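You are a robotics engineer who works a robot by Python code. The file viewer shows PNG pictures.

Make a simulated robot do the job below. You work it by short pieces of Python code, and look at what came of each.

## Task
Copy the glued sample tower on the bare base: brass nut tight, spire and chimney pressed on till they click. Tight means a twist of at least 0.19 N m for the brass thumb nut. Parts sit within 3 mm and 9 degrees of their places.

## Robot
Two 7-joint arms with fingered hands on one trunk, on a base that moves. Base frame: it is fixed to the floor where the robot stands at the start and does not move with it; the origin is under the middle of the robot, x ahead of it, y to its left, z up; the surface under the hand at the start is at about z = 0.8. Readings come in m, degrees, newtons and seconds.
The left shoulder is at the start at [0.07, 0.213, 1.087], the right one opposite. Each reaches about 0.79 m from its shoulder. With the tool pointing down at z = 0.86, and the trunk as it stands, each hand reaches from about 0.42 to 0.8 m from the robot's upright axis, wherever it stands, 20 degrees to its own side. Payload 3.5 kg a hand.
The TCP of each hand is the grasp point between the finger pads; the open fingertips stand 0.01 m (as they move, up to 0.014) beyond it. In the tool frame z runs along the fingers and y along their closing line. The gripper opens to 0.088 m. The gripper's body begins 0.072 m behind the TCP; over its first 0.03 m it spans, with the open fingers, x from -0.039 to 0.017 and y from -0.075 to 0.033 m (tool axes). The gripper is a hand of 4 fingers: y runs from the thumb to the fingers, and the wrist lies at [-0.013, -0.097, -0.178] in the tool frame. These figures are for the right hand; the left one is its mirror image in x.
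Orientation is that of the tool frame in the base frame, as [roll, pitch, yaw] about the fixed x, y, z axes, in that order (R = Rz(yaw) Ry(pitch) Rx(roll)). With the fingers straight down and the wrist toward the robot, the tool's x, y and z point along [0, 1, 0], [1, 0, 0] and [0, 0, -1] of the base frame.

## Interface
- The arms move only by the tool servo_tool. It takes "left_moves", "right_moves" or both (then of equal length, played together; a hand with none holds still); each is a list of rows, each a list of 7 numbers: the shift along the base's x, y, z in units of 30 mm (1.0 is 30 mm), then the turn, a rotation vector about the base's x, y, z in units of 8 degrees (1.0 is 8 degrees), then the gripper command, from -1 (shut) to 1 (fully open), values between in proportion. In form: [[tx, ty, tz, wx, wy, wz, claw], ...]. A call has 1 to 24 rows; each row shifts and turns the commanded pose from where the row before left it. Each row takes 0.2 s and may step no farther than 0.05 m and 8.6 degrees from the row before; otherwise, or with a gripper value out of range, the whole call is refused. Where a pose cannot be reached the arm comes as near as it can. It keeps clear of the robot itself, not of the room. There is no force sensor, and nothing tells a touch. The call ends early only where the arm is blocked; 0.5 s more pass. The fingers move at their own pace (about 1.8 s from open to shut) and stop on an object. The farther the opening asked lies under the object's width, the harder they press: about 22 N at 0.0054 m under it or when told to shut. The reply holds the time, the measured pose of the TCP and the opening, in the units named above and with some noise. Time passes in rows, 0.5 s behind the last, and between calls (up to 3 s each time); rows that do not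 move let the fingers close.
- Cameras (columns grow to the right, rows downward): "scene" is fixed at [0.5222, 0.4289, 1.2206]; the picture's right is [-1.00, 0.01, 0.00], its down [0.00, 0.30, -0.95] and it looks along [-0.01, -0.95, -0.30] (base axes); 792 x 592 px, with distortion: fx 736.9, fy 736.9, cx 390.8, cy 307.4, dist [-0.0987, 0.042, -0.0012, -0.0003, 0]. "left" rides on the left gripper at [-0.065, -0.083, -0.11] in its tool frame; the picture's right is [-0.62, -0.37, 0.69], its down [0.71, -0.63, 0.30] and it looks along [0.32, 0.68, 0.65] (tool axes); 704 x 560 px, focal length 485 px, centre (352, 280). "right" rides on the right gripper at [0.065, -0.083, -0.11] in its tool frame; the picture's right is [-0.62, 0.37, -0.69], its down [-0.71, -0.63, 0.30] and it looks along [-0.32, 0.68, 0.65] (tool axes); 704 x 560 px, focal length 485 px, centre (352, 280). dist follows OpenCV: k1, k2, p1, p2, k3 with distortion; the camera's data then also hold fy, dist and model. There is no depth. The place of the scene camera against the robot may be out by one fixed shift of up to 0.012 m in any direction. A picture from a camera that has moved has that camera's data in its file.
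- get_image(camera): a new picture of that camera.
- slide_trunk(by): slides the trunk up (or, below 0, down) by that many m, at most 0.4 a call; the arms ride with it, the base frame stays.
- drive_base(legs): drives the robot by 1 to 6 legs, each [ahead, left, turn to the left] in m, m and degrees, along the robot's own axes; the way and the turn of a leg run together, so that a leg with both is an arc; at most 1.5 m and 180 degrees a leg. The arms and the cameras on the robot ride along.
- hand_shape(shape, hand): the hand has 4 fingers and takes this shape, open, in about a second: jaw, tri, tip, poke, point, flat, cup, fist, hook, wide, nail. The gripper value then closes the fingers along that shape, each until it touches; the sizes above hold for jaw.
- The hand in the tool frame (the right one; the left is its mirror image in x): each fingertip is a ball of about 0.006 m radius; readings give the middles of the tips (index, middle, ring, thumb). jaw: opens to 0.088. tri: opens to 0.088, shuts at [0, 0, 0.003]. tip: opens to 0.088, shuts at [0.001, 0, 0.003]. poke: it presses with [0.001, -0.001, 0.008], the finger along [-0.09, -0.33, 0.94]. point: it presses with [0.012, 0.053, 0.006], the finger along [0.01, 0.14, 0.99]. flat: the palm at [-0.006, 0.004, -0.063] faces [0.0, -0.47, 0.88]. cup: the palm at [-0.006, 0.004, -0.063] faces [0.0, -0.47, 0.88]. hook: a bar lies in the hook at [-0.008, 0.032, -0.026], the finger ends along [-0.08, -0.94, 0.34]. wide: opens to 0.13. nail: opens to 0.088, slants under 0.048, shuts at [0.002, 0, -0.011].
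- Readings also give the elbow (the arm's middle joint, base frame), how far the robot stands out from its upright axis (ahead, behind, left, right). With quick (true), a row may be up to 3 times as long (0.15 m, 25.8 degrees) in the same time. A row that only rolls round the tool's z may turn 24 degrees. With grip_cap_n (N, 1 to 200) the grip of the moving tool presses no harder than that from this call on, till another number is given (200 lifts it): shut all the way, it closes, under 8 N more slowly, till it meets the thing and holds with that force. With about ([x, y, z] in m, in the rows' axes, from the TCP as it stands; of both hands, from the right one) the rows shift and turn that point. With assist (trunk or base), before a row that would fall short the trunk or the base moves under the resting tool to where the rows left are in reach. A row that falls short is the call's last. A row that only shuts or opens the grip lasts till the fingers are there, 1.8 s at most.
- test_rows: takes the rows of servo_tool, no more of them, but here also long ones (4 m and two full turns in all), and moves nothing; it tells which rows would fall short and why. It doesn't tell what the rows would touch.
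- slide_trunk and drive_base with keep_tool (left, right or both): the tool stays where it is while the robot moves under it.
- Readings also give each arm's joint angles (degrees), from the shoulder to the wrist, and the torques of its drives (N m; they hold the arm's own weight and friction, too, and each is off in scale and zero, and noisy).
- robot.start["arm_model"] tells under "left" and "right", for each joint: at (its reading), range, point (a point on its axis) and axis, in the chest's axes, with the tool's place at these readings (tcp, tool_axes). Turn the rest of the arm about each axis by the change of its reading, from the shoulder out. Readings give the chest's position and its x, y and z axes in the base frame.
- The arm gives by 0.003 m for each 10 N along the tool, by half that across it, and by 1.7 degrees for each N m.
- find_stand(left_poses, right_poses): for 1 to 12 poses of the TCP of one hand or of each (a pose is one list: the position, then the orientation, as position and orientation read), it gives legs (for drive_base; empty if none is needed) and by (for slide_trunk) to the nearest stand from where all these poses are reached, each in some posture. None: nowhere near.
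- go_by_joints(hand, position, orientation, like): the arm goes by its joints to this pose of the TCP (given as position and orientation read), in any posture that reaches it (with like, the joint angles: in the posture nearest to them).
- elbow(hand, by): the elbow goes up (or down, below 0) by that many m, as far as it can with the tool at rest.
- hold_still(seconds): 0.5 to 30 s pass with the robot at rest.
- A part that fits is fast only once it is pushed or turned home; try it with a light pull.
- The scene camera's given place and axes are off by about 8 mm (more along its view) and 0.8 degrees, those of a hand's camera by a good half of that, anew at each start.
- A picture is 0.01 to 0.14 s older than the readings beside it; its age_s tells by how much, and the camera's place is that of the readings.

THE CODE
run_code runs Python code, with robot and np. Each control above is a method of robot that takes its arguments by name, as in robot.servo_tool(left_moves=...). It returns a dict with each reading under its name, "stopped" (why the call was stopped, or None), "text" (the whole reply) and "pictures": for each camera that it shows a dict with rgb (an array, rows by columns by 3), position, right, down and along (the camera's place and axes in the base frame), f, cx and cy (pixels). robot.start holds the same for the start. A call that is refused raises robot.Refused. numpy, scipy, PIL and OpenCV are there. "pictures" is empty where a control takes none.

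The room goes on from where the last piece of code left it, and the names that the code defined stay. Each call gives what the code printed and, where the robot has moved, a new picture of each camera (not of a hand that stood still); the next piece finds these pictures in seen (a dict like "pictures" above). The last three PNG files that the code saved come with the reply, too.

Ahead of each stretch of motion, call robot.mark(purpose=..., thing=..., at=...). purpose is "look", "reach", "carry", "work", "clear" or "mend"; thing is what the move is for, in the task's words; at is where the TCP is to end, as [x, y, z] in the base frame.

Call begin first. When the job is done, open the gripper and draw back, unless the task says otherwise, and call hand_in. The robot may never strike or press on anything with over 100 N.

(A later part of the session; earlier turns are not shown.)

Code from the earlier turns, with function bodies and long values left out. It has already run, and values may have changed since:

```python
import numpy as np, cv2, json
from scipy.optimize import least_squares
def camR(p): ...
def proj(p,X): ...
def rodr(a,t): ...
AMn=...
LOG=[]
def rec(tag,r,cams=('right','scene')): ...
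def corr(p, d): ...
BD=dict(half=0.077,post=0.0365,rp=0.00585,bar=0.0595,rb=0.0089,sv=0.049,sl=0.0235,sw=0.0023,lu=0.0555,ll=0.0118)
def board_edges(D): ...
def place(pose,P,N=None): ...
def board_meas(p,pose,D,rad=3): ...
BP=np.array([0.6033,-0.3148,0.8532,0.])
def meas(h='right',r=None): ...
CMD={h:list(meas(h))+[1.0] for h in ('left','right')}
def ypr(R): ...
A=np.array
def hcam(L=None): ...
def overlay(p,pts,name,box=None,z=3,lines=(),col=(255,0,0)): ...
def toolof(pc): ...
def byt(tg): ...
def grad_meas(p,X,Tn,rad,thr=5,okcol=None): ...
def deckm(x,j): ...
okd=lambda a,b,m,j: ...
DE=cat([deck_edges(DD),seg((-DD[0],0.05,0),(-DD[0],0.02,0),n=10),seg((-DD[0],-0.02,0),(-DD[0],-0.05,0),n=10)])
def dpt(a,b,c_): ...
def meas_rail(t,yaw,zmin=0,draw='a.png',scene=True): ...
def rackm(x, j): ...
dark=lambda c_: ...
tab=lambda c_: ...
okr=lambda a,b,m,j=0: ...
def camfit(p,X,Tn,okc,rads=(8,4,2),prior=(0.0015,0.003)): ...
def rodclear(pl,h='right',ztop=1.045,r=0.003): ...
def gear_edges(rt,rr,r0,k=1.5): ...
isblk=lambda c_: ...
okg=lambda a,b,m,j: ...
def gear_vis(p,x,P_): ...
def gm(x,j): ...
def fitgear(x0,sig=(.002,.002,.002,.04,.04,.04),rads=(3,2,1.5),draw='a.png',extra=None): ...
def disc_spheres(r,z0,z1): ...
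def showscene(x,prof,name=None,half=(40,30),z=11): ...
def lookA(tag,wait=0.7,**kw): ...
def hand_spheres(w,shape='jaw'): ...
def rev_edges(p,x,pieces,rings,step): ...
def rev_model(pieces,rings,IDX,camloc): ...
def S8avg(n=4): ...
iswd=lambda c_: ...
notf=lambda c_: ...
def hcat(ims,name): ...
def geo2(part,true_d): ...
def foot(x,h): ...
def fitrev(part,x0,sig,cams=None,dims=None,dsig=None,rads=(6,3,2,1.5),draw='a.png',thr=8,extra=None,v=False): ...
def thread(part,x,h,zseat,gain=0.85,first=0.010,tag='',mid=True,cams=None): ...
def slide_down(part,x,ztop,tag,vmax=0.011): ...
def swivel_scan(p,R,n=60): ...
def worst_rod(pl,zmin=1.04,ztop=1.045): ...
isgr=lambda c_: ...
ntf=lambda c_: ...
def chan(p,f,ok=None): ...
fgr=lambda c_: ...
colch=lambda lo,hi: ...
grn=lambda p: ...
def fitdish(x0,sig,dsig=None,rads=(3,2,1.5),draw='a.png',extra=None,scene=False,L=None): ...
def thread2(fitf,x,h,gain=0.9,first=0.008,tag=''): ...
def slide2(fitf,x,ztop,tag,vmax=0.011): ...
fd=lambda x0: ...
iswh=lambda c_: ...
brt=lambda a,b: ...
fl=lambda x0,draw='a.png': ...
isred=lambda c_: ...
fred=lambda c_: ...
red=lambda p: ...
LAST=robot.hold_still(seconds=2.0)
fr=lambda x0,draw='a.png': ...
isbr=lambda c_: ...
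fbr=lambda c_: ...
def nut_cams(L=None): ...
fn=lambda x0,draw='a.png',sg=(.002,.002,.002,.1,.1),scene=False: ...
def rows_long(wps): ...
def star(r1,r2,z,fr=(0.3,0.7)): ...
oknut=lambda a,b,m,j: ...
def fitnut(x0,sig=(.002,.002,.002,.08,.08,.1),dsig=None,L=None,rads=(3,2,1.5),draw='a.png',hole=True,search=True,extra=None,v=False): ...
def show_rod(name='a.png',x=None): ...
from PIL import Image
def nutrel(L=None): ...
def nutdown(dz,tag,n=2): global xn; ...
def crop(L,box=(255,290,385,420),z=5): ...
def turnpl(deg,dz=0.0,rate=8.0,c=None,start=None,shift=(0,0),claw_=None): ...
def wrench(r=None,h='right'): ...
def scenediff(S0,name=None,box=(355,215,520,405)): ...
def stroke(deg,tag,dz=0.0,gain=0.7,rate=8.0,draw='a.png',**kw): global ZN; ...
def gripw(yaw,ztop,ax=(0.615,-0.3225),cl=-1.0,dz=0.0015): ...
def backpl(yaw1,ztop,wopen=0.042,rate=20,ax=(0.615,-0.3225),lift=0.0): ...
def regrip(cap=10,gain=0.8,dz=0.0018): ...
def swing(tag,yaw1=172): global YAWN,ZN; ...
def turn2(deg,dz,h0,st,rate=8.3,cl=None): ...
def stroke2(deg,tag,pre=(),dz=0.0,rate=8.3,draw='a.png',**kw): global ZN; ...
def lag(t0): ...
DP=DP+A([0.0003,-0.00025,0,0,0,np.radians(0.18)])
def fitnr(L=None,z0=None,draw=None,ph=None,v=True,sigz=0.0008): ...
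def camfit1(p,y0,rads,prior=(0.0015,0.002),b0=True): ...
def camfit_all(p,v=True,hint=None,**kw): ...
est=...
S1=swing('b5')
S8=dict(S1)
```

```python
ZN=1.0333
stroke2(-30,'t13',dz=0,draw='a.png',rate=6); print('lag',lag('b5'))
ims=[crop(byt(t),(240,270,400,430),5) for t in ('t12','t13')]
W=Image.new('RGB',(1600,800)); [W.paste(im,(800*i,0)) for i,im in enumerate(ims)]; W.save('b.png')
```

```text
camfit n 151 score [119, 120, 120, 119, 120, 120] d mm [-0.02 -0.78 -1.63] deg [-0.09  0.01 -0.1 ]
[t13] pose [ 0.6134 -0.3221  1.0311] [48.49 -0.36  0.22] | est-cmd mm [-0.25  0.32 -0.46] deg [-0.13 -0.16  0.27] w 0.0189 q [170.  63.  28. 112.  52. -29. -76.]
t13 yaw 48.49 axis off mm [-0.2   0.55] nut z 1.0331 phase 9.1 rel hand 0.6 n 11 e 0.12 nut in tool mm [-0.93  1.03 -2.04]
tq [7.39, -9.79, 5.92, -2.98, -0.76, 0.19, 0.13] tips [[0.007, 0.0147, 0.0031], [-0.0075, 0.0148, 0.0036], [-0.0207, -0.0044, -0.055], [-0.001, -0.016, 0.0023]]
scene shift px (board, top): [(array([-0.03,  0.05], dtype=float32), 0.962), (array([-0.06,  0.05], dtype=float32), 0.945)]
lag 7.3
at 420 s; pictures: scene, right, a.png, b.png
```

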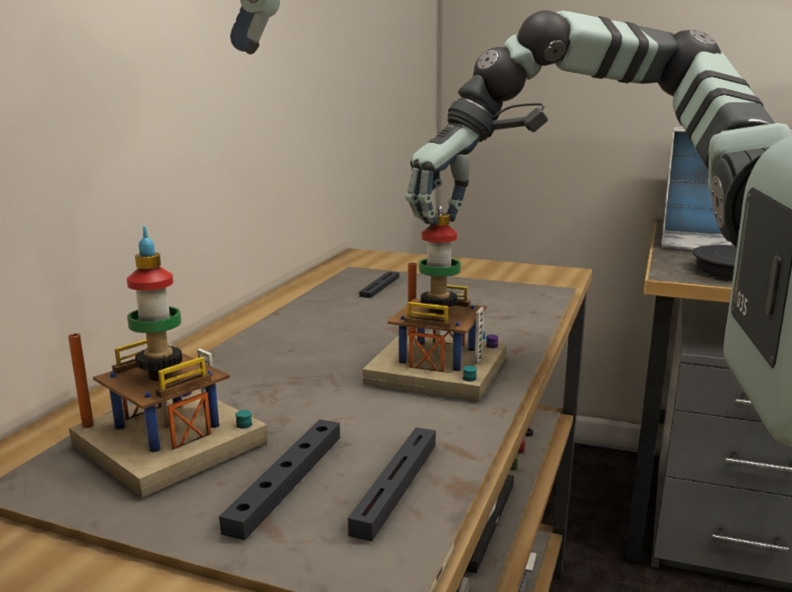

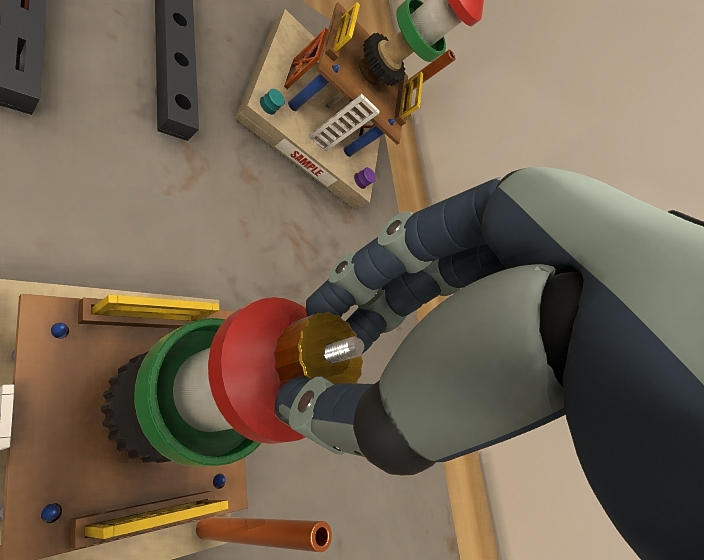

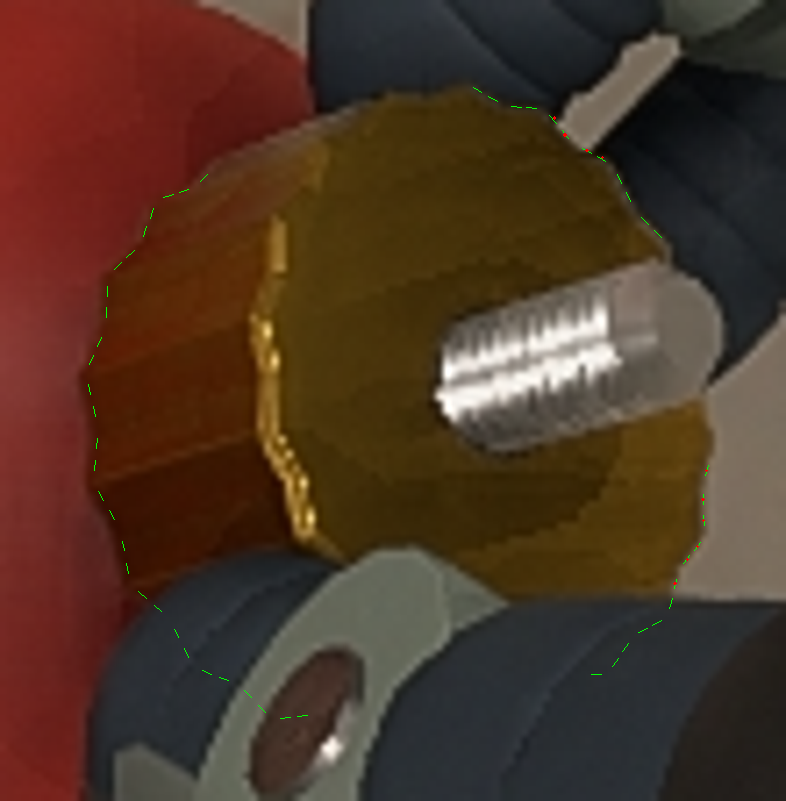

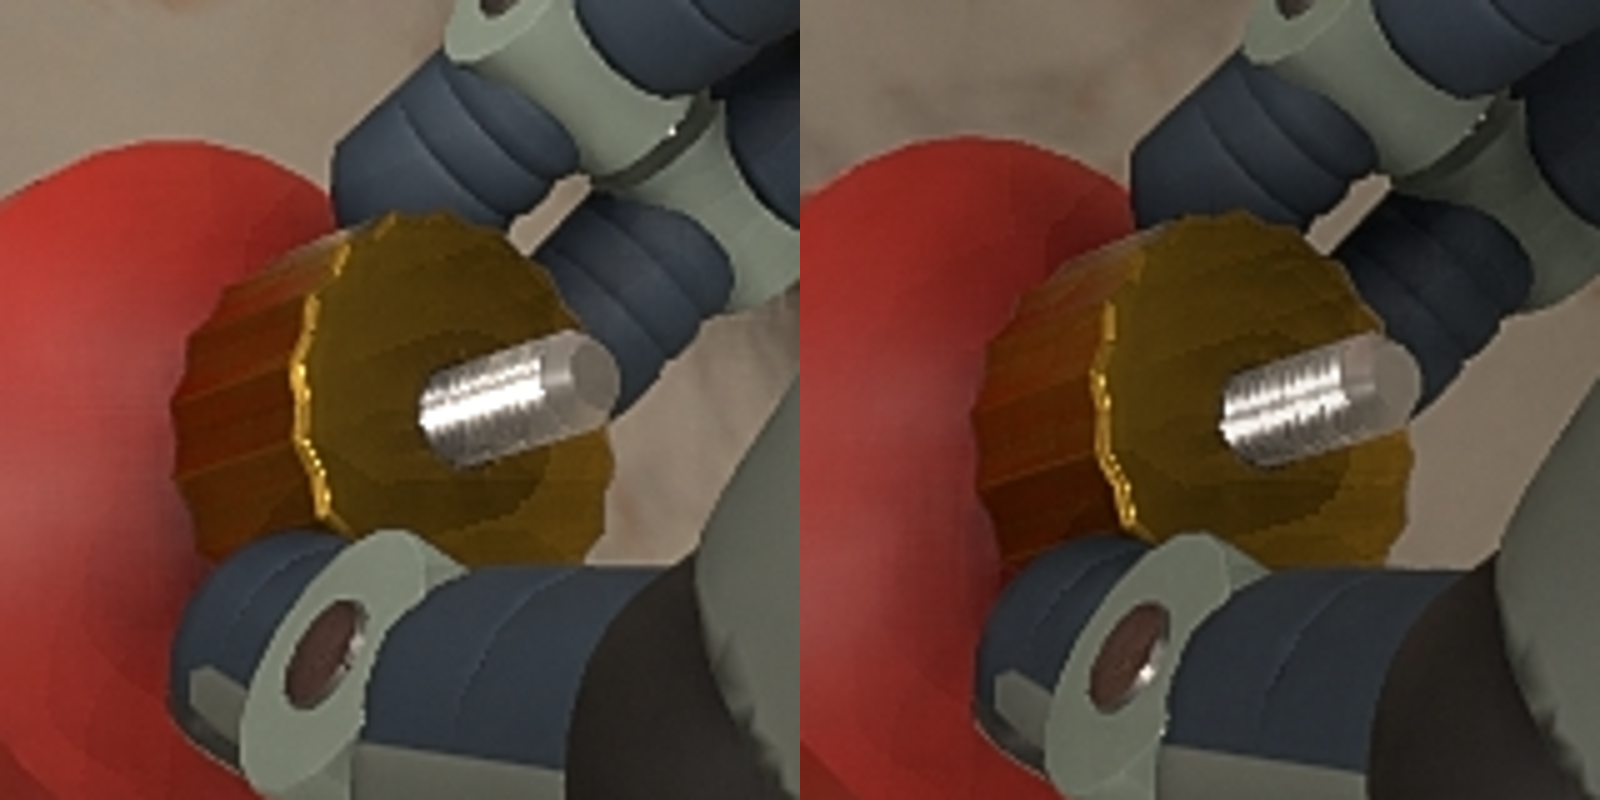

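```python
ZN=1.0332
stroke2(-30,'t14',dz=0,draw='a.png',rate=6); print('lag',lag('b5'))
ims=[crop(byt(t),(240,270,400,430),5) for t in ('t13','t14')]
W=Image.new('RGB',(1600,800)); [W.paste(im,(800*i,0)) for i,im in enumerate(ims)]; W.save('b.png')
```

```text
camfit n 121 score [90, 92, 91, 92, 91, 92] d mm [ 0.03  0.75 -0.49] deg [0.03 0.02 0.07]
[t14] pose [ 0.6136 -0.3221  1.0312] [18.34 -0.35  0.11] | est-cmd mm [-0.06 -0.45  0.09] deg [ 0.05 -0.1  -0.15] w 0.0184 q [158.  66.  51. 121.  71.  -8. -45.]
t14 yaw 18.34 axis off mm [-0.04 -0.16] nut z 1.03285 phase 3.2 rel hand 4.8 n 11 e 0.13 nut in tool mm [-1.    1.06 -1.7 ]
tq [8.1, -7.69, 5.54, -3.04, -0.74, 0.23, 0.11] tips [[0.007, 0.0147, 0.0031], [-0.0075, 0.0148, 0.0036], [-0.0207, -0.0044, -0.055], [-0.0016, -0.017, 0.0017]]
scene shift px (board, top): [(array([-0.06,  0.07], dtype=float32), 0.95), (array([-0.02,  0.06], dtype=float32), 0.932)]
lag 11.6
at 422 s; pictures: scene, right, a.png, b.png
```

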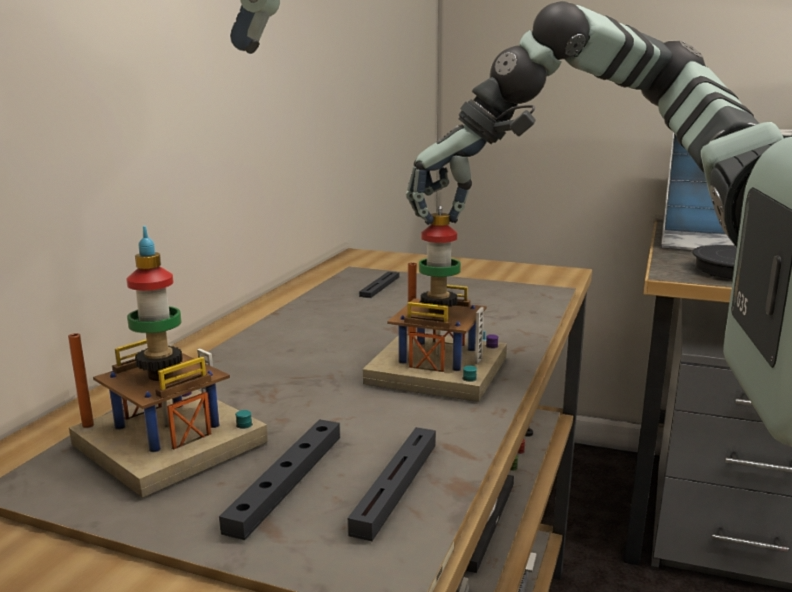

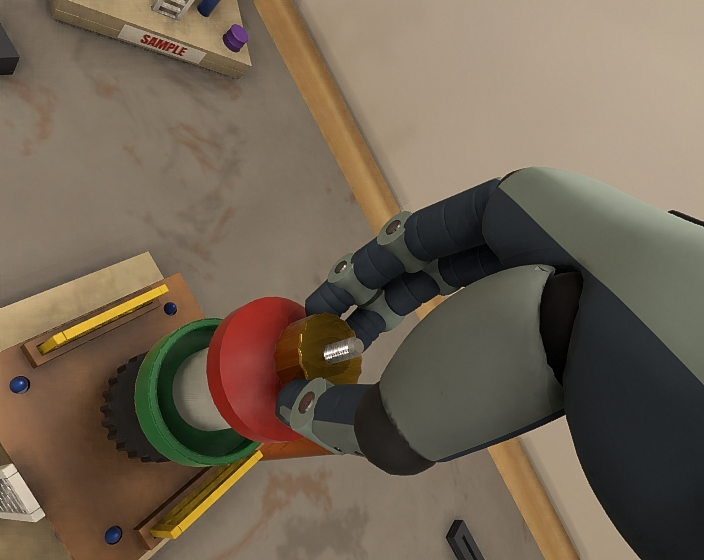

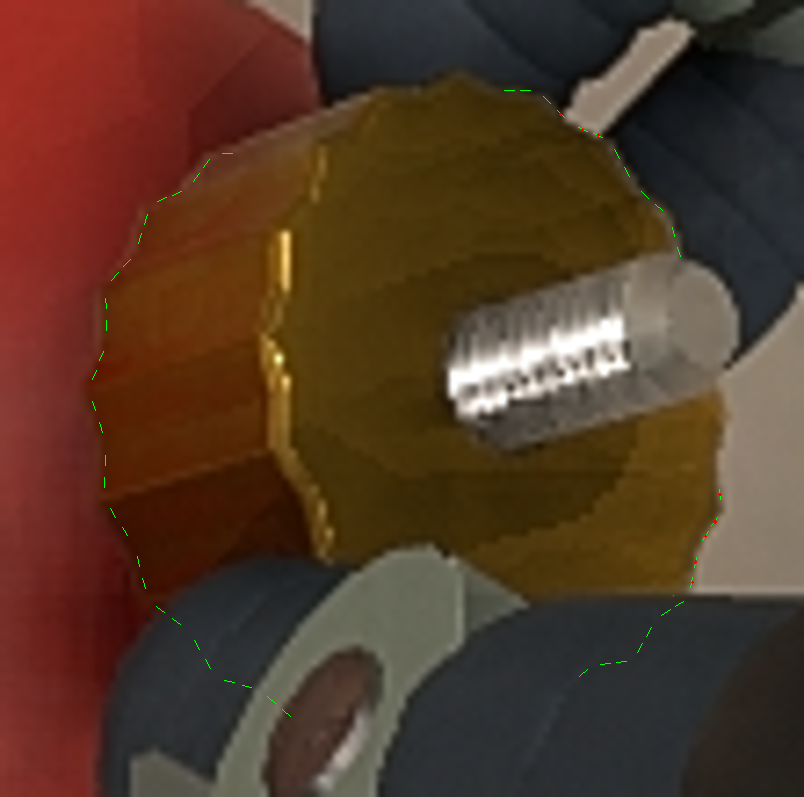

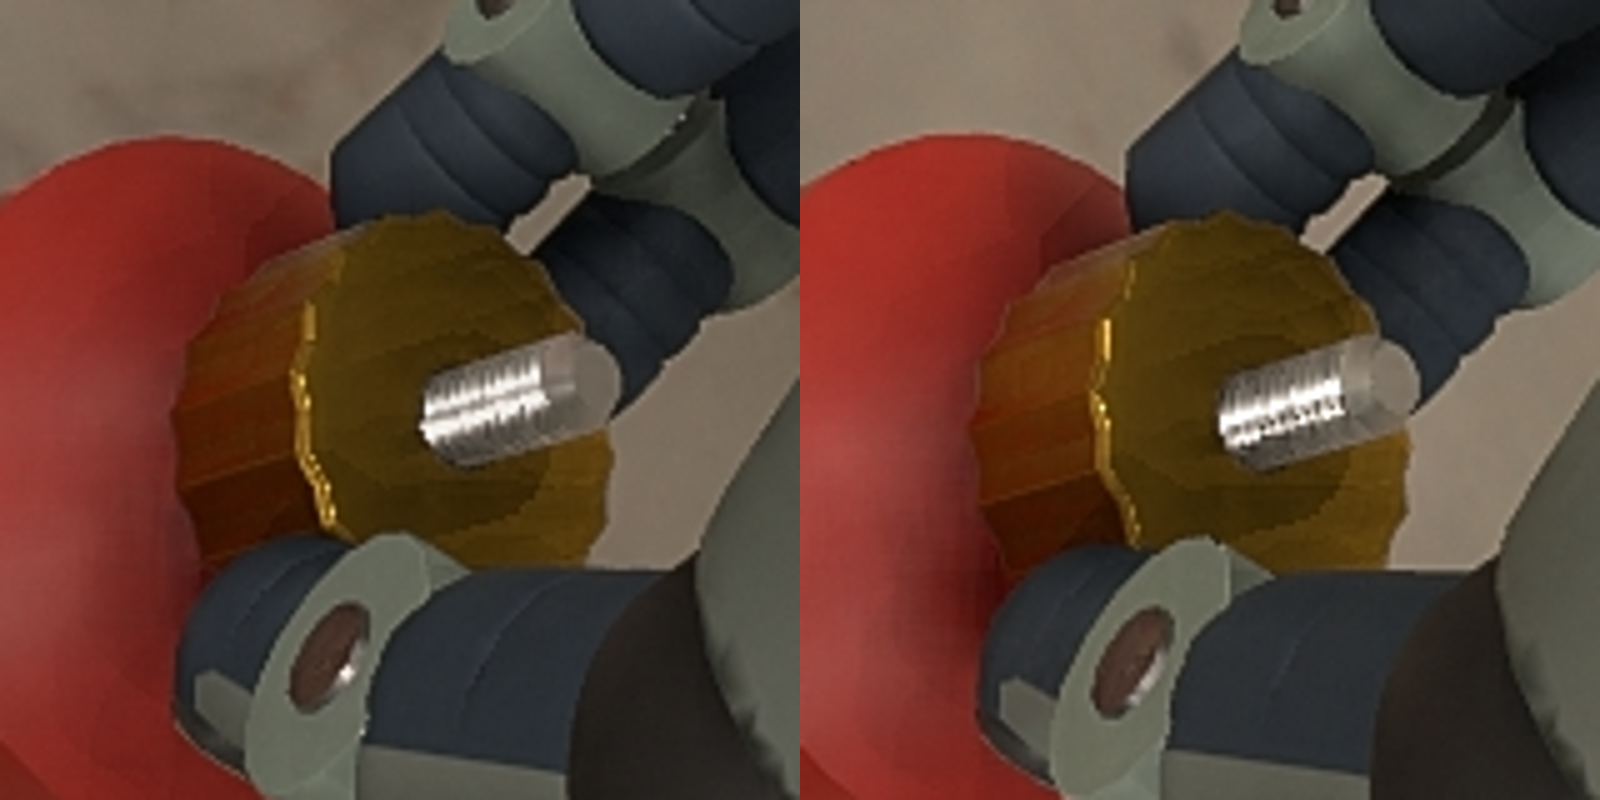

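```python
ZN=1.033
stroke2(-30,'t15',dz=0,draw='a.png',rate=6,grip_cap_n=20); print('lag',lag('b5'))
ims=[crop(byt(t),(240,270,400,430),5) for t in ('t14','t15')]
W=Image.new('RGB',(1600,800)); [W.paste(im,(800*i,0)) for i,im in enumerate(ims)]; W.save('b.png')
print(byt('t2')['r']['right_joint angles'],byt('t2')['r']['right_joint torques'],LAST['right_joint angles'])
```

```text
camfit n 122 score [100, 101, 101, 101, 100, 101] d mm [-0.29  0.11 -1.84] deg [ 0.05  0.1  -0.06]
[t15] pose [ 0.6141 -0.3209  1.0318] [-11.4   -0.29   0.08] | est-cmd mm [-0.06  0.88  0.63] deg [ 0.04 -0.05  0.25] w 0.0153 q [159.  51.  47. 124.  77.  -4.  -7.]
t15 yaw -11.4 axis off mm [0.14 0.04] nut z 1.03303 phase 19.4 rel hand 10.8 n 13 e 0.17 nut in tool mm [-1.32  1.31 -1.24]
tq [8.09, -6.67, 5.23, -3.52, -0.3, 0.24, 0.18] tips [[0.0077, 0.0131, 0.0038], [-0.0068, 0.0146, 0.0024], [-0.0207, -0.0044, -0.055], [-0.0027, -0.0155, 0.0023]]
scene shift px (board, top): [(array([-0.03,  0.05], dtype=float32), 0.917), (array([0.11, 0.08], dtype=float32), 0.921)]
lag -2.5
[162.5, 48.8, 41.6, 122.6, 73.2, -6.6, -9.4] [6.85, -6.51, 4.41, -2.46, -0.45, 0.07, 0.11] [159.1, 50.9, 46.7, 124.1, 77.4, -3.6, -7.2]
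at 423 s; pictures: scene, right, a.png, b.png
```

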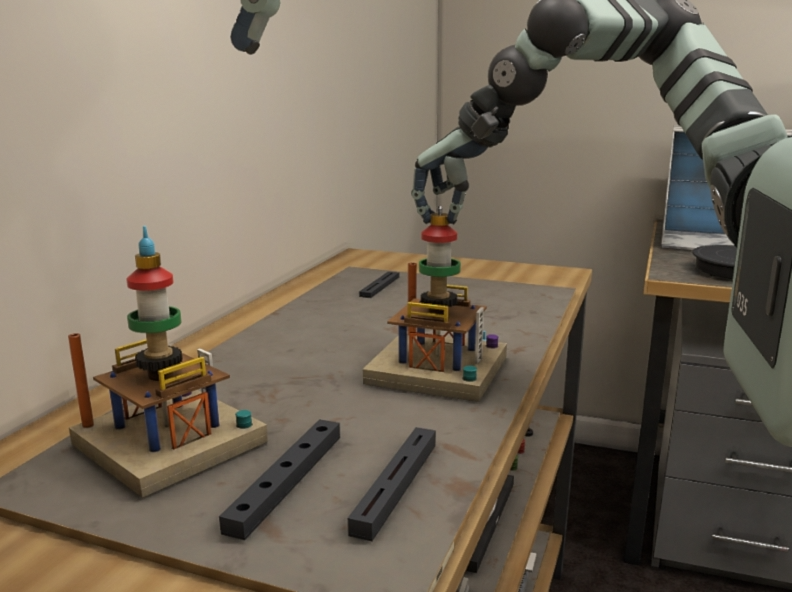

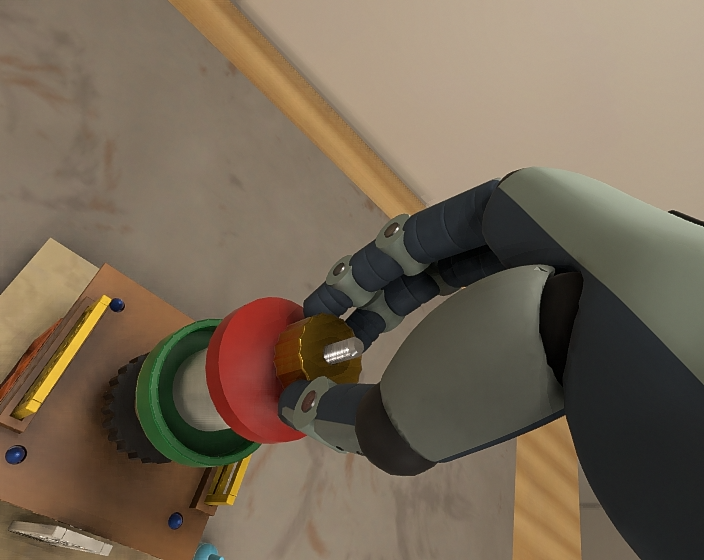

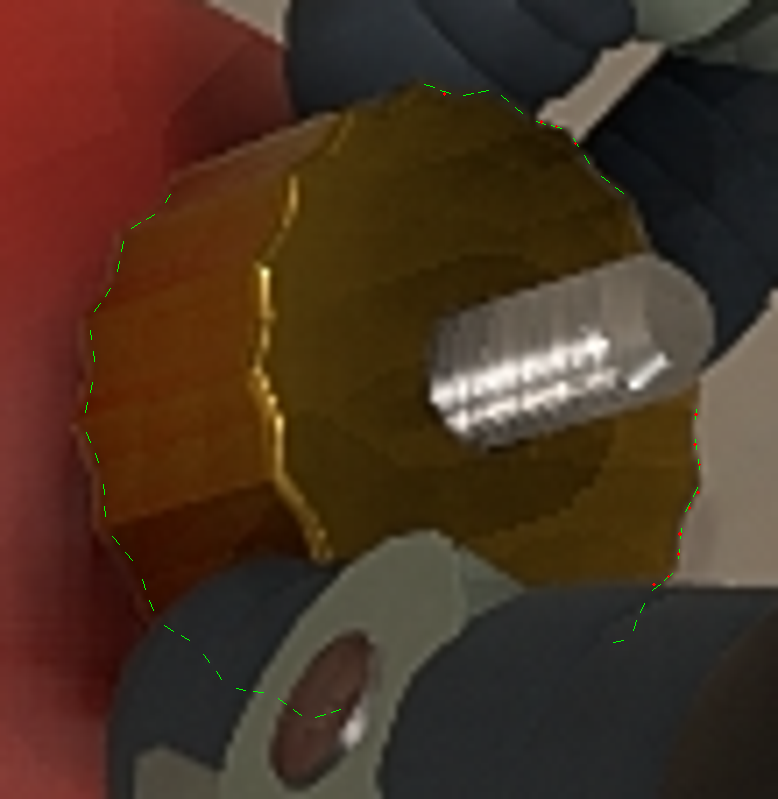

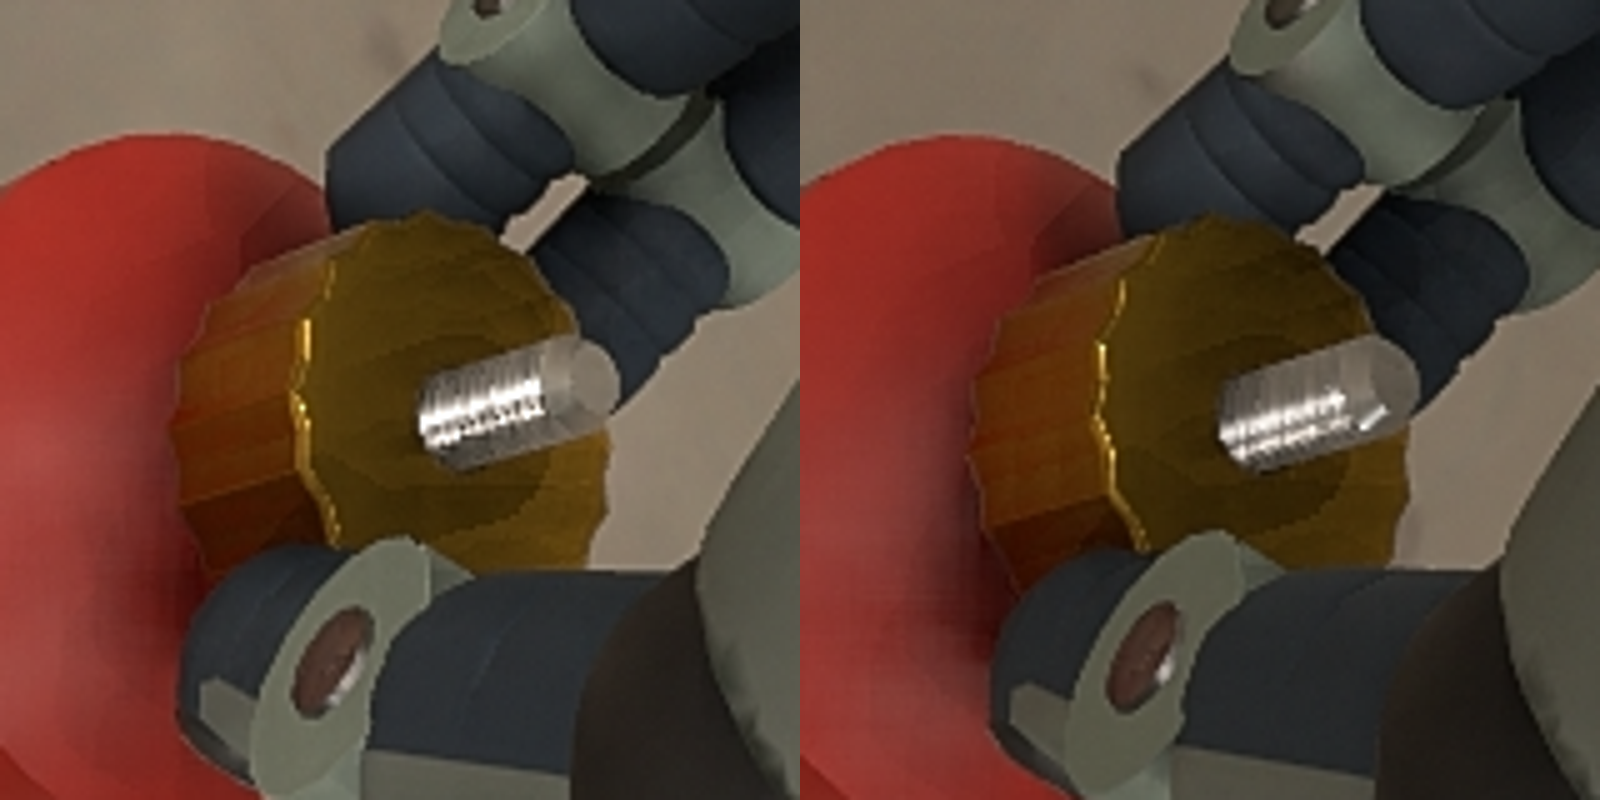

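```python
def linkframes(q,h='right'):
    m=AMn[h]; R=np.eye(3); t=np.zeros(3); pts=[];axs=[];Rs=[]
    for i in range(7):
        p=R@m['pt'][i]+t; a=R@m['ax'][i]; pts.append(p);axs.append(a)
        Ri=rodr(a,np.radians(q[i]-m['at'][i])); R=Ri@R; t=Ri@(t-p)+p; Rs.append(R.copy())
    return A(pts),A(axs),Rs,R@m['tcp']+t,R@m['R']
def greg(q):
    pts,axs,Rs,_,_=linkframes(q); g=A([0,0,9.81]); Y=np.zeros((7,28))
    for j in range(7):
        u=np.cross(g,axs[j])
        for i in range(j,7):
            Y[j,4*i]=u@(pts[i]-pts[j]); Y[j,4*i+1:4*i+4]=u@Rs[i]
    return Y
free=[L for L in LOG if L['r'] is not None and 'right_joint torques' in L['r'] and (L['tag'].split('_')[0] in ('a','h','g','o','l','rel','r','v1','v2','v2b','way1','stand1','stand2','stand3','b1','b2','b3','b4','b5','n1','n2','n3') or L['tag'] in('p_nut','i_nut')) and 'deck' not in L['tag']]
Q=A([L['r']['right_joint angles'] for L in free]); TQ=A([L['r']['right_joint torques'] for L in free]); YY=A([greg(q) for q in Q])
GM=[]; SD=[]
for j in range(7):
    X=np.c_[YY[:,j,4*j:],np.ones(len(Q))]; lam=np.r_[np.tile([0.02,0.15,0.15,0.15],7-j),0.01]*0.3
    b=np.linalg.lstsq(np.vstack([X,np.diag(lam)]),np.r_[TQ[:,j],np.zeros(len(lam))],rcond=None)[0]; GM.append(b); SD.append(np.std(TQ[:,j]-X@b))
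print(len(free),np.round(SD,3),'bias',[round(b[-1],2) for b in GM])
def resid(r):
    q=A(r['right_joint angles']); Y=greg(q); return A(r['right_joint torques'])-A([np.r_[Y[j,4*j:],1]@GM[j] for j in range(7)])
def twist(rs,res=None,sm=0.04):
    r=rs[0]; q=A(r['right_joint angles']); pts,axs,_,tcp,R=linkframes(q); c=tcp+R@A([0,0,0.003]); e=np.mean([resid(r) for r in rs],0) if res is None else res
    J=np.c_[np.cross(axs,c-pts)@R,axs@R]; Wt=1/np.array(SD)
    M=np.vstack([J*Wt[:,None],np.diag([0.05,0.05,0.05,1/sm,1/sm,0.5])]); w=np.linalg.lstsq(M,np.r_[e*Wt,np.zeros(6)],rcond=None)[0]
    return w,np.sqrt(np.diag(np.linalg.inv(M.T@M))),e
for L in LOG[-25:]:
    w,sd,e=twist([L['r']]); print(L['tag'].ljust(5),'F tool',w[:3].round(1),'Mz',w[5].round(3),'+-',sd[5].round(3),'res',e.round(2))
```

```text
85 [0.396 0.356 0.179 0.239 0.064 0.077 0.032] bias [np.float64(-2.59), np.float64(-0.08), np.float64(0.18), np.float64(0.18), np.float64(-0.04), np.float64(-0.05), np.float64(-0.36)]
n1    F tool [-1.5 -0.6  0.1] Mz 0.007 +- 0.046 res [ 0.14  0.08  0.38 -0.19 -0.07  0.31 -0.05]
n2    F tool [ 0.2 -0.8 -0.8] Mz -0.031 +- 0.047 res [ 0.42  0.44  0.   -0.32 -0.04  0.01 -0.02]
n3    F tool [-0.4 -0.5  0.2] Mz -0.024 +- 0.047 res [-0.19 -0.49 -0.01 -0.17 -0.04  0.13 -0.03]
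n4    F tool [-1.3 -1.  -0.4] Mz 0.049 +- 0.047 res [-0.43  0.4   0.41 -0.73 -0.02  0.25 -0.01]
n5    F tool [-2.9 -1.3  6.2] Mz 0.019 +- 0.047 res [-2.33  0.21 -0.    0.46 -0.14  1.05 -0.12]
t1    F tool [-0.3 -0.   2.9] Mz 0.054 +- 0.043 res [-2.16 -0.41 -0.71  0.14  0.32  0.08  0.02]
t2    F tool [1.6 0.1 2.8] Mz 0.07 +- 0.045 res [-1.03 -0.32 -0.35  0.83 -0.28 -0.25  0.09]
t3    F tool [ 1.2 -2.4  2.6] Mz 0.115 +- 0.044 res [-1.62 -0.94  0.7  -0.53 -0.54 -0.22  0.07]
b1    F tool [-0.3  0.3  0.3] Mz 0.065 +- 0.051 res [-0.28  0.63  0.19  0.01  0.12 -0.01  0.01]
t4    F tool [-0.4 -5.2 -1.3] Mz 0.042 +- 0.044 res [-0.06 -0.38 -0.29  0.18  0.9  -0.4  -0.02]
t5    F tool [-0.1 -3.1 -0.9] Mz -0.017 +- 0.044 res [-0.28 -1.11  0.63 -1.14 -0.39 -0.29 -0.07]
b2    F tool [0.5 0.2 0.3] Mz -0.043 +- 0.049 res [ 0.32 -0.05 -0.25  0.3  -0.03 -0.02 -0.01]
t6    F tool [-0.3 -2.2  1.1] Mz -0.04 +- 0.044 res [-0.04 -0.28 -0.85  0.45  0.55 -0.26 -0.07]
t7    F tool [-0.7 -2.7  0.3] Mz 0.007 +- 0.044 res [-0.63 -0.21  0.78 -0.78 -0.37 -0.41 -0.07]
b3    F tool [-0.4  0.6 -0.5] Mz 0.037 +- 0.05 res [-0.36 -0.13  0.15 -0.13 -0.02 -0.12  0.05]
t8    F tool [ 1.2 -4.2 -2.1] Mz 0.074 +- 0.044 res [ 0.56 -0.44  0.19  0.33  0.42 -0.52  0.07]
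t9    F tool [-0.1 -3.  -2.5] Mz 0.107 +- 0.044 res [ 0.48 -1.4   0.47 -1.17 -0.11 -0.19  0.06]
b4    F tool [0.4 0.4 0.3] Mz 0.01 +- 0.049 res [-0.04 -0.09 -0.21  0.23 -0.03 -0.05  0.04]
t10   F tool [ 3.2 -0.7 -0.2] Mz 0.101 +- 0.044 res [ 0.06  0.31  0.45  1.19 -0.25 -0.49  0.17]
t11   F tool [ 2.  -2.6  1.4] Mz 0.029 +- 0.044 res [-0.31 -0.32  0.65 -0.74 -0.56  0.07  0.05]
b5    F tool [ 0.3  0.2 -0.5] Mz -0.067 +- 0.049 res [-0.09 -0.11 -0.   -0.14 -0.05 -0.14 -0.03]
t12   F tool [ 0.6 -1.3 -0.5] Mz 0.096 +- 0.043 res [ 0.13 -0.04 -0.41 -0.18  0.21 -0.09  0.09]
t13   F tool [-0.4  0.1 -0.3] Mz 0.127 +- 0.043 res [-0.12 -0.7  -0.01 -0.35  0.03  0.14  0.09]
t14   F tool [ 0.1  0.3 -0.4] Mz 0.068 +- 0.044 res [ 0.65  0.46 -0.01 -0.51 -0.11  0.01  0.07]
t15   F tool [ 0.9 -0.7 -1. ] Mz 0.148 +- 0.045 res [ 0.14 -0.49  0.39 -0.4  -0.16 -0.09  0.14]
at 423 s; pictures: none, as the robot has not moved
```

```python
def gauge(n=3):
    global LAST
    rs=[LAST]
    for _ in range(n-1):
        LAST=robot.hold_still(seconds=0.5); rs.append(LAST)
    w,sd,e=twist(rs); print('twist',w[5].round(3),'each',[float(twist([r])[0][5].round(2)) for r in rs],'F',w[:3].round(1),'res',e.round(2)); return w[5]
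stroke2(-30,'t16',dz=0,draw='a.png',rate=6,grip_cap_n=22); print('lag',lag('b5')); gauge()
ims=[crop(byt(t),(240,270,400,430),5) for t in ('t15','t16')]
W=Image.new('RGB',(1600,800)); [W.paste(im,(800*i,0)) for i,im in enumerate(ims)]; W.save('b.png')
```

```text
camfit n 50 score [14, 23, 2, 15, 18, 20] d mm [ 0.44 -0.81 -0.82] deg [ 0.14 -0.02 -0.2 ]
[t16] pose [ 0.6175 -0.3238  1.033 ] [-41.55  -0.34  -0.3 ] | est-cmd mm [ 2.58 -2.53  1.21] deg [-0.28 -0.25 -0.15] w 0.0034 q [161.  28.  34. 120.  74. -14.  26.]
t16 yaw -41.55 axis off mm [ 0.  -0.1] nut z 1.03303 phase 0.0 rel hand 1.5 n 0 e nan nut in tool mm [-0.79 -2.62 -0.04]
tq [7.66, -4.02, 4.42, -2.77, -0.45, -0.57, 0.05] tips [[0.0039, 0.0046, 0.003], [-0.006, 0.0008, -0.0006], [-0.0207, -0.0044, -0.055], [0.0084, 0.0017, -0.0023]]
scene shift px (board, top): [(array([ 3.49, -2.57], dtype=float32), 0.824), (array([ 9.2 , -3.82], dtype=float32), 0.849)]
lag 8.3
twist 0.056 each [0.06, 0.06, 0.04] F [ 0.9 -5.4  1.8] res [-1.15 -0.45  1.04  1.13 -0.85 -0.95  0.  ]
at 427 s; pictures: scene, right, a.png, b.png
```

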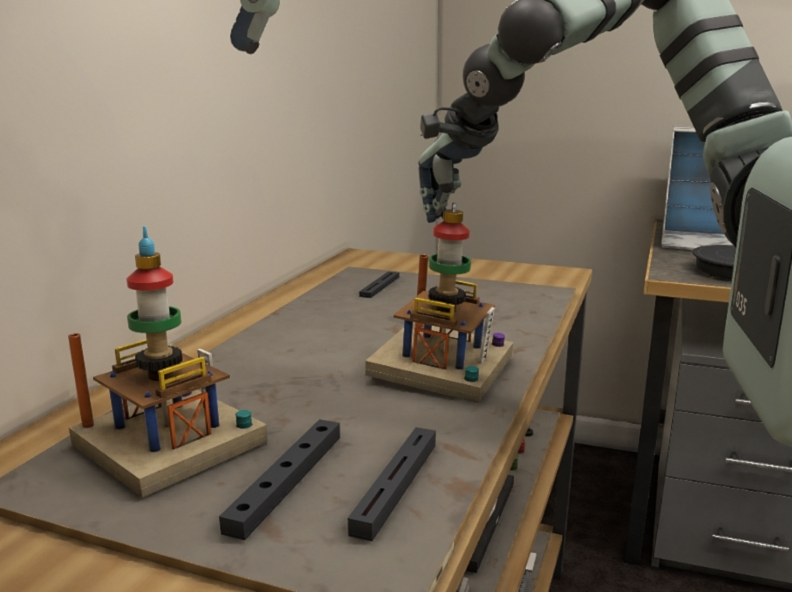

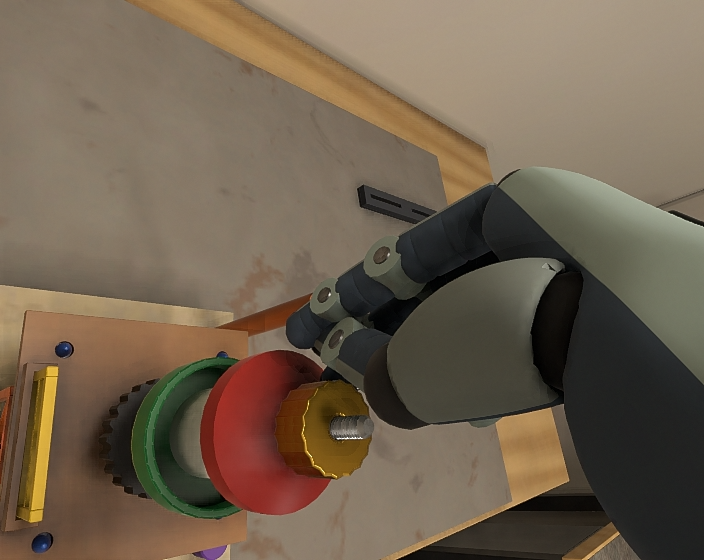

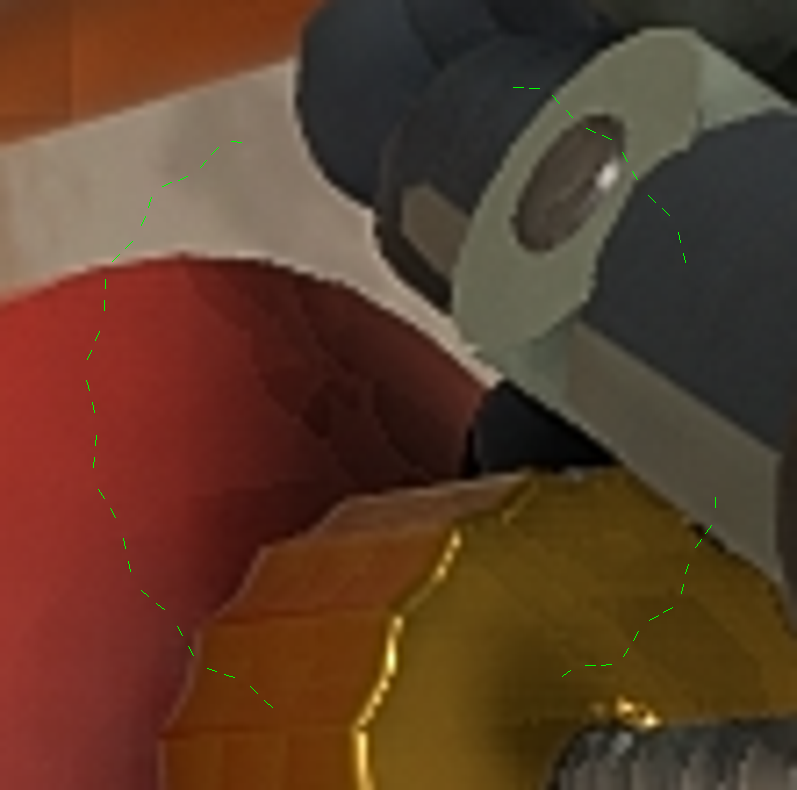

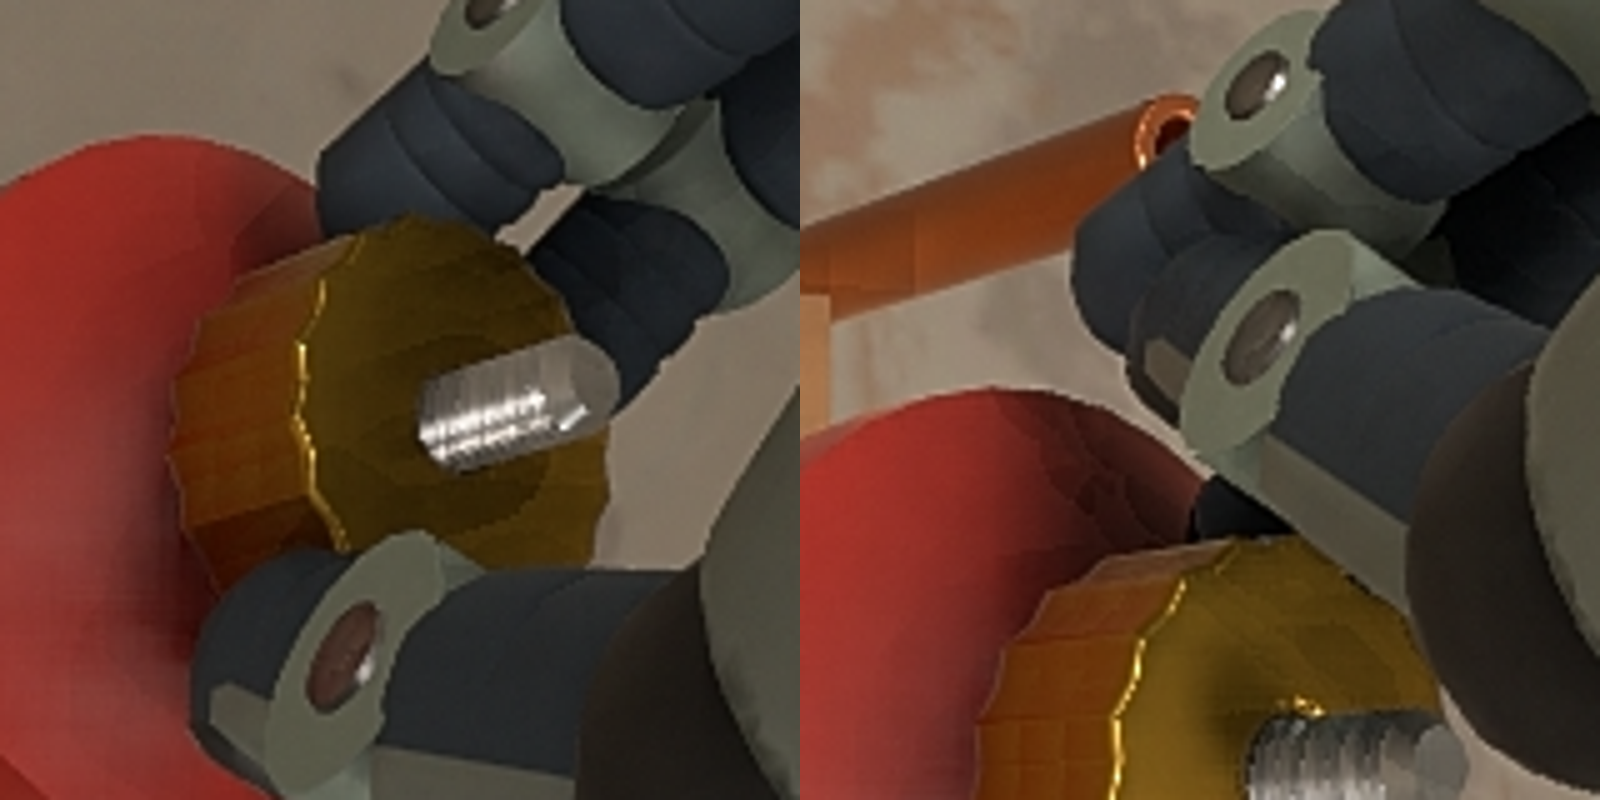

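```python
L=byt('t16'); CMD['right'][:2]=[L['cmd'][0].copy(),L['cmd'][1].copy()]
L=rec('tilt1',LAST); S=S8avg(6)
overlay(S,[],'b.png',(340,170,540,410),5)
Image.fromarray(L['p']['right']['rgb']).resize((1408,1120),Image.LANCZOS).save('c.png')
print(BP,BD,DP)
print(LAST['right_fingertips'],meas('right')[0],ypr(meas('right')[1]),CMD['right'][0])
```

```text
[ 0.615  -0.3225  0.8341 -0.0076] {'half': np.float64(0.08010279720935165), 'post': np.float64(0.03803101732842781), 'rp': np.float64(0.006213374575104398), 'bar': np.float64(0.06205820225742826), 'rb': np.float64(0.009351133164298623), 'sv': np.float64(0.0510480428797947), 'sl': np.float64(0.02446527336212113), 'sw': np.float64(0.0023352312345451456), 'lu': np.float64(0.05805129655421273), 'll': np.float64(0.012355990005226006)} [ 0.615  -0.323   0.8964  0.      0.     -0.0026]
[[0.0094, 0.0026, 0.0042], [-0.0079, -0.0032, -0.0012], [-0.0207, -0.0044, -0.055], [0.0007, 0.005, -0.0028]] [ 0.6165 -0.3233  1.0335] [-41.7  -0.2  -0.2] [ 0.6149 -0.3212  1.0318]
at 427 s; pictures: b.png, c.png
```

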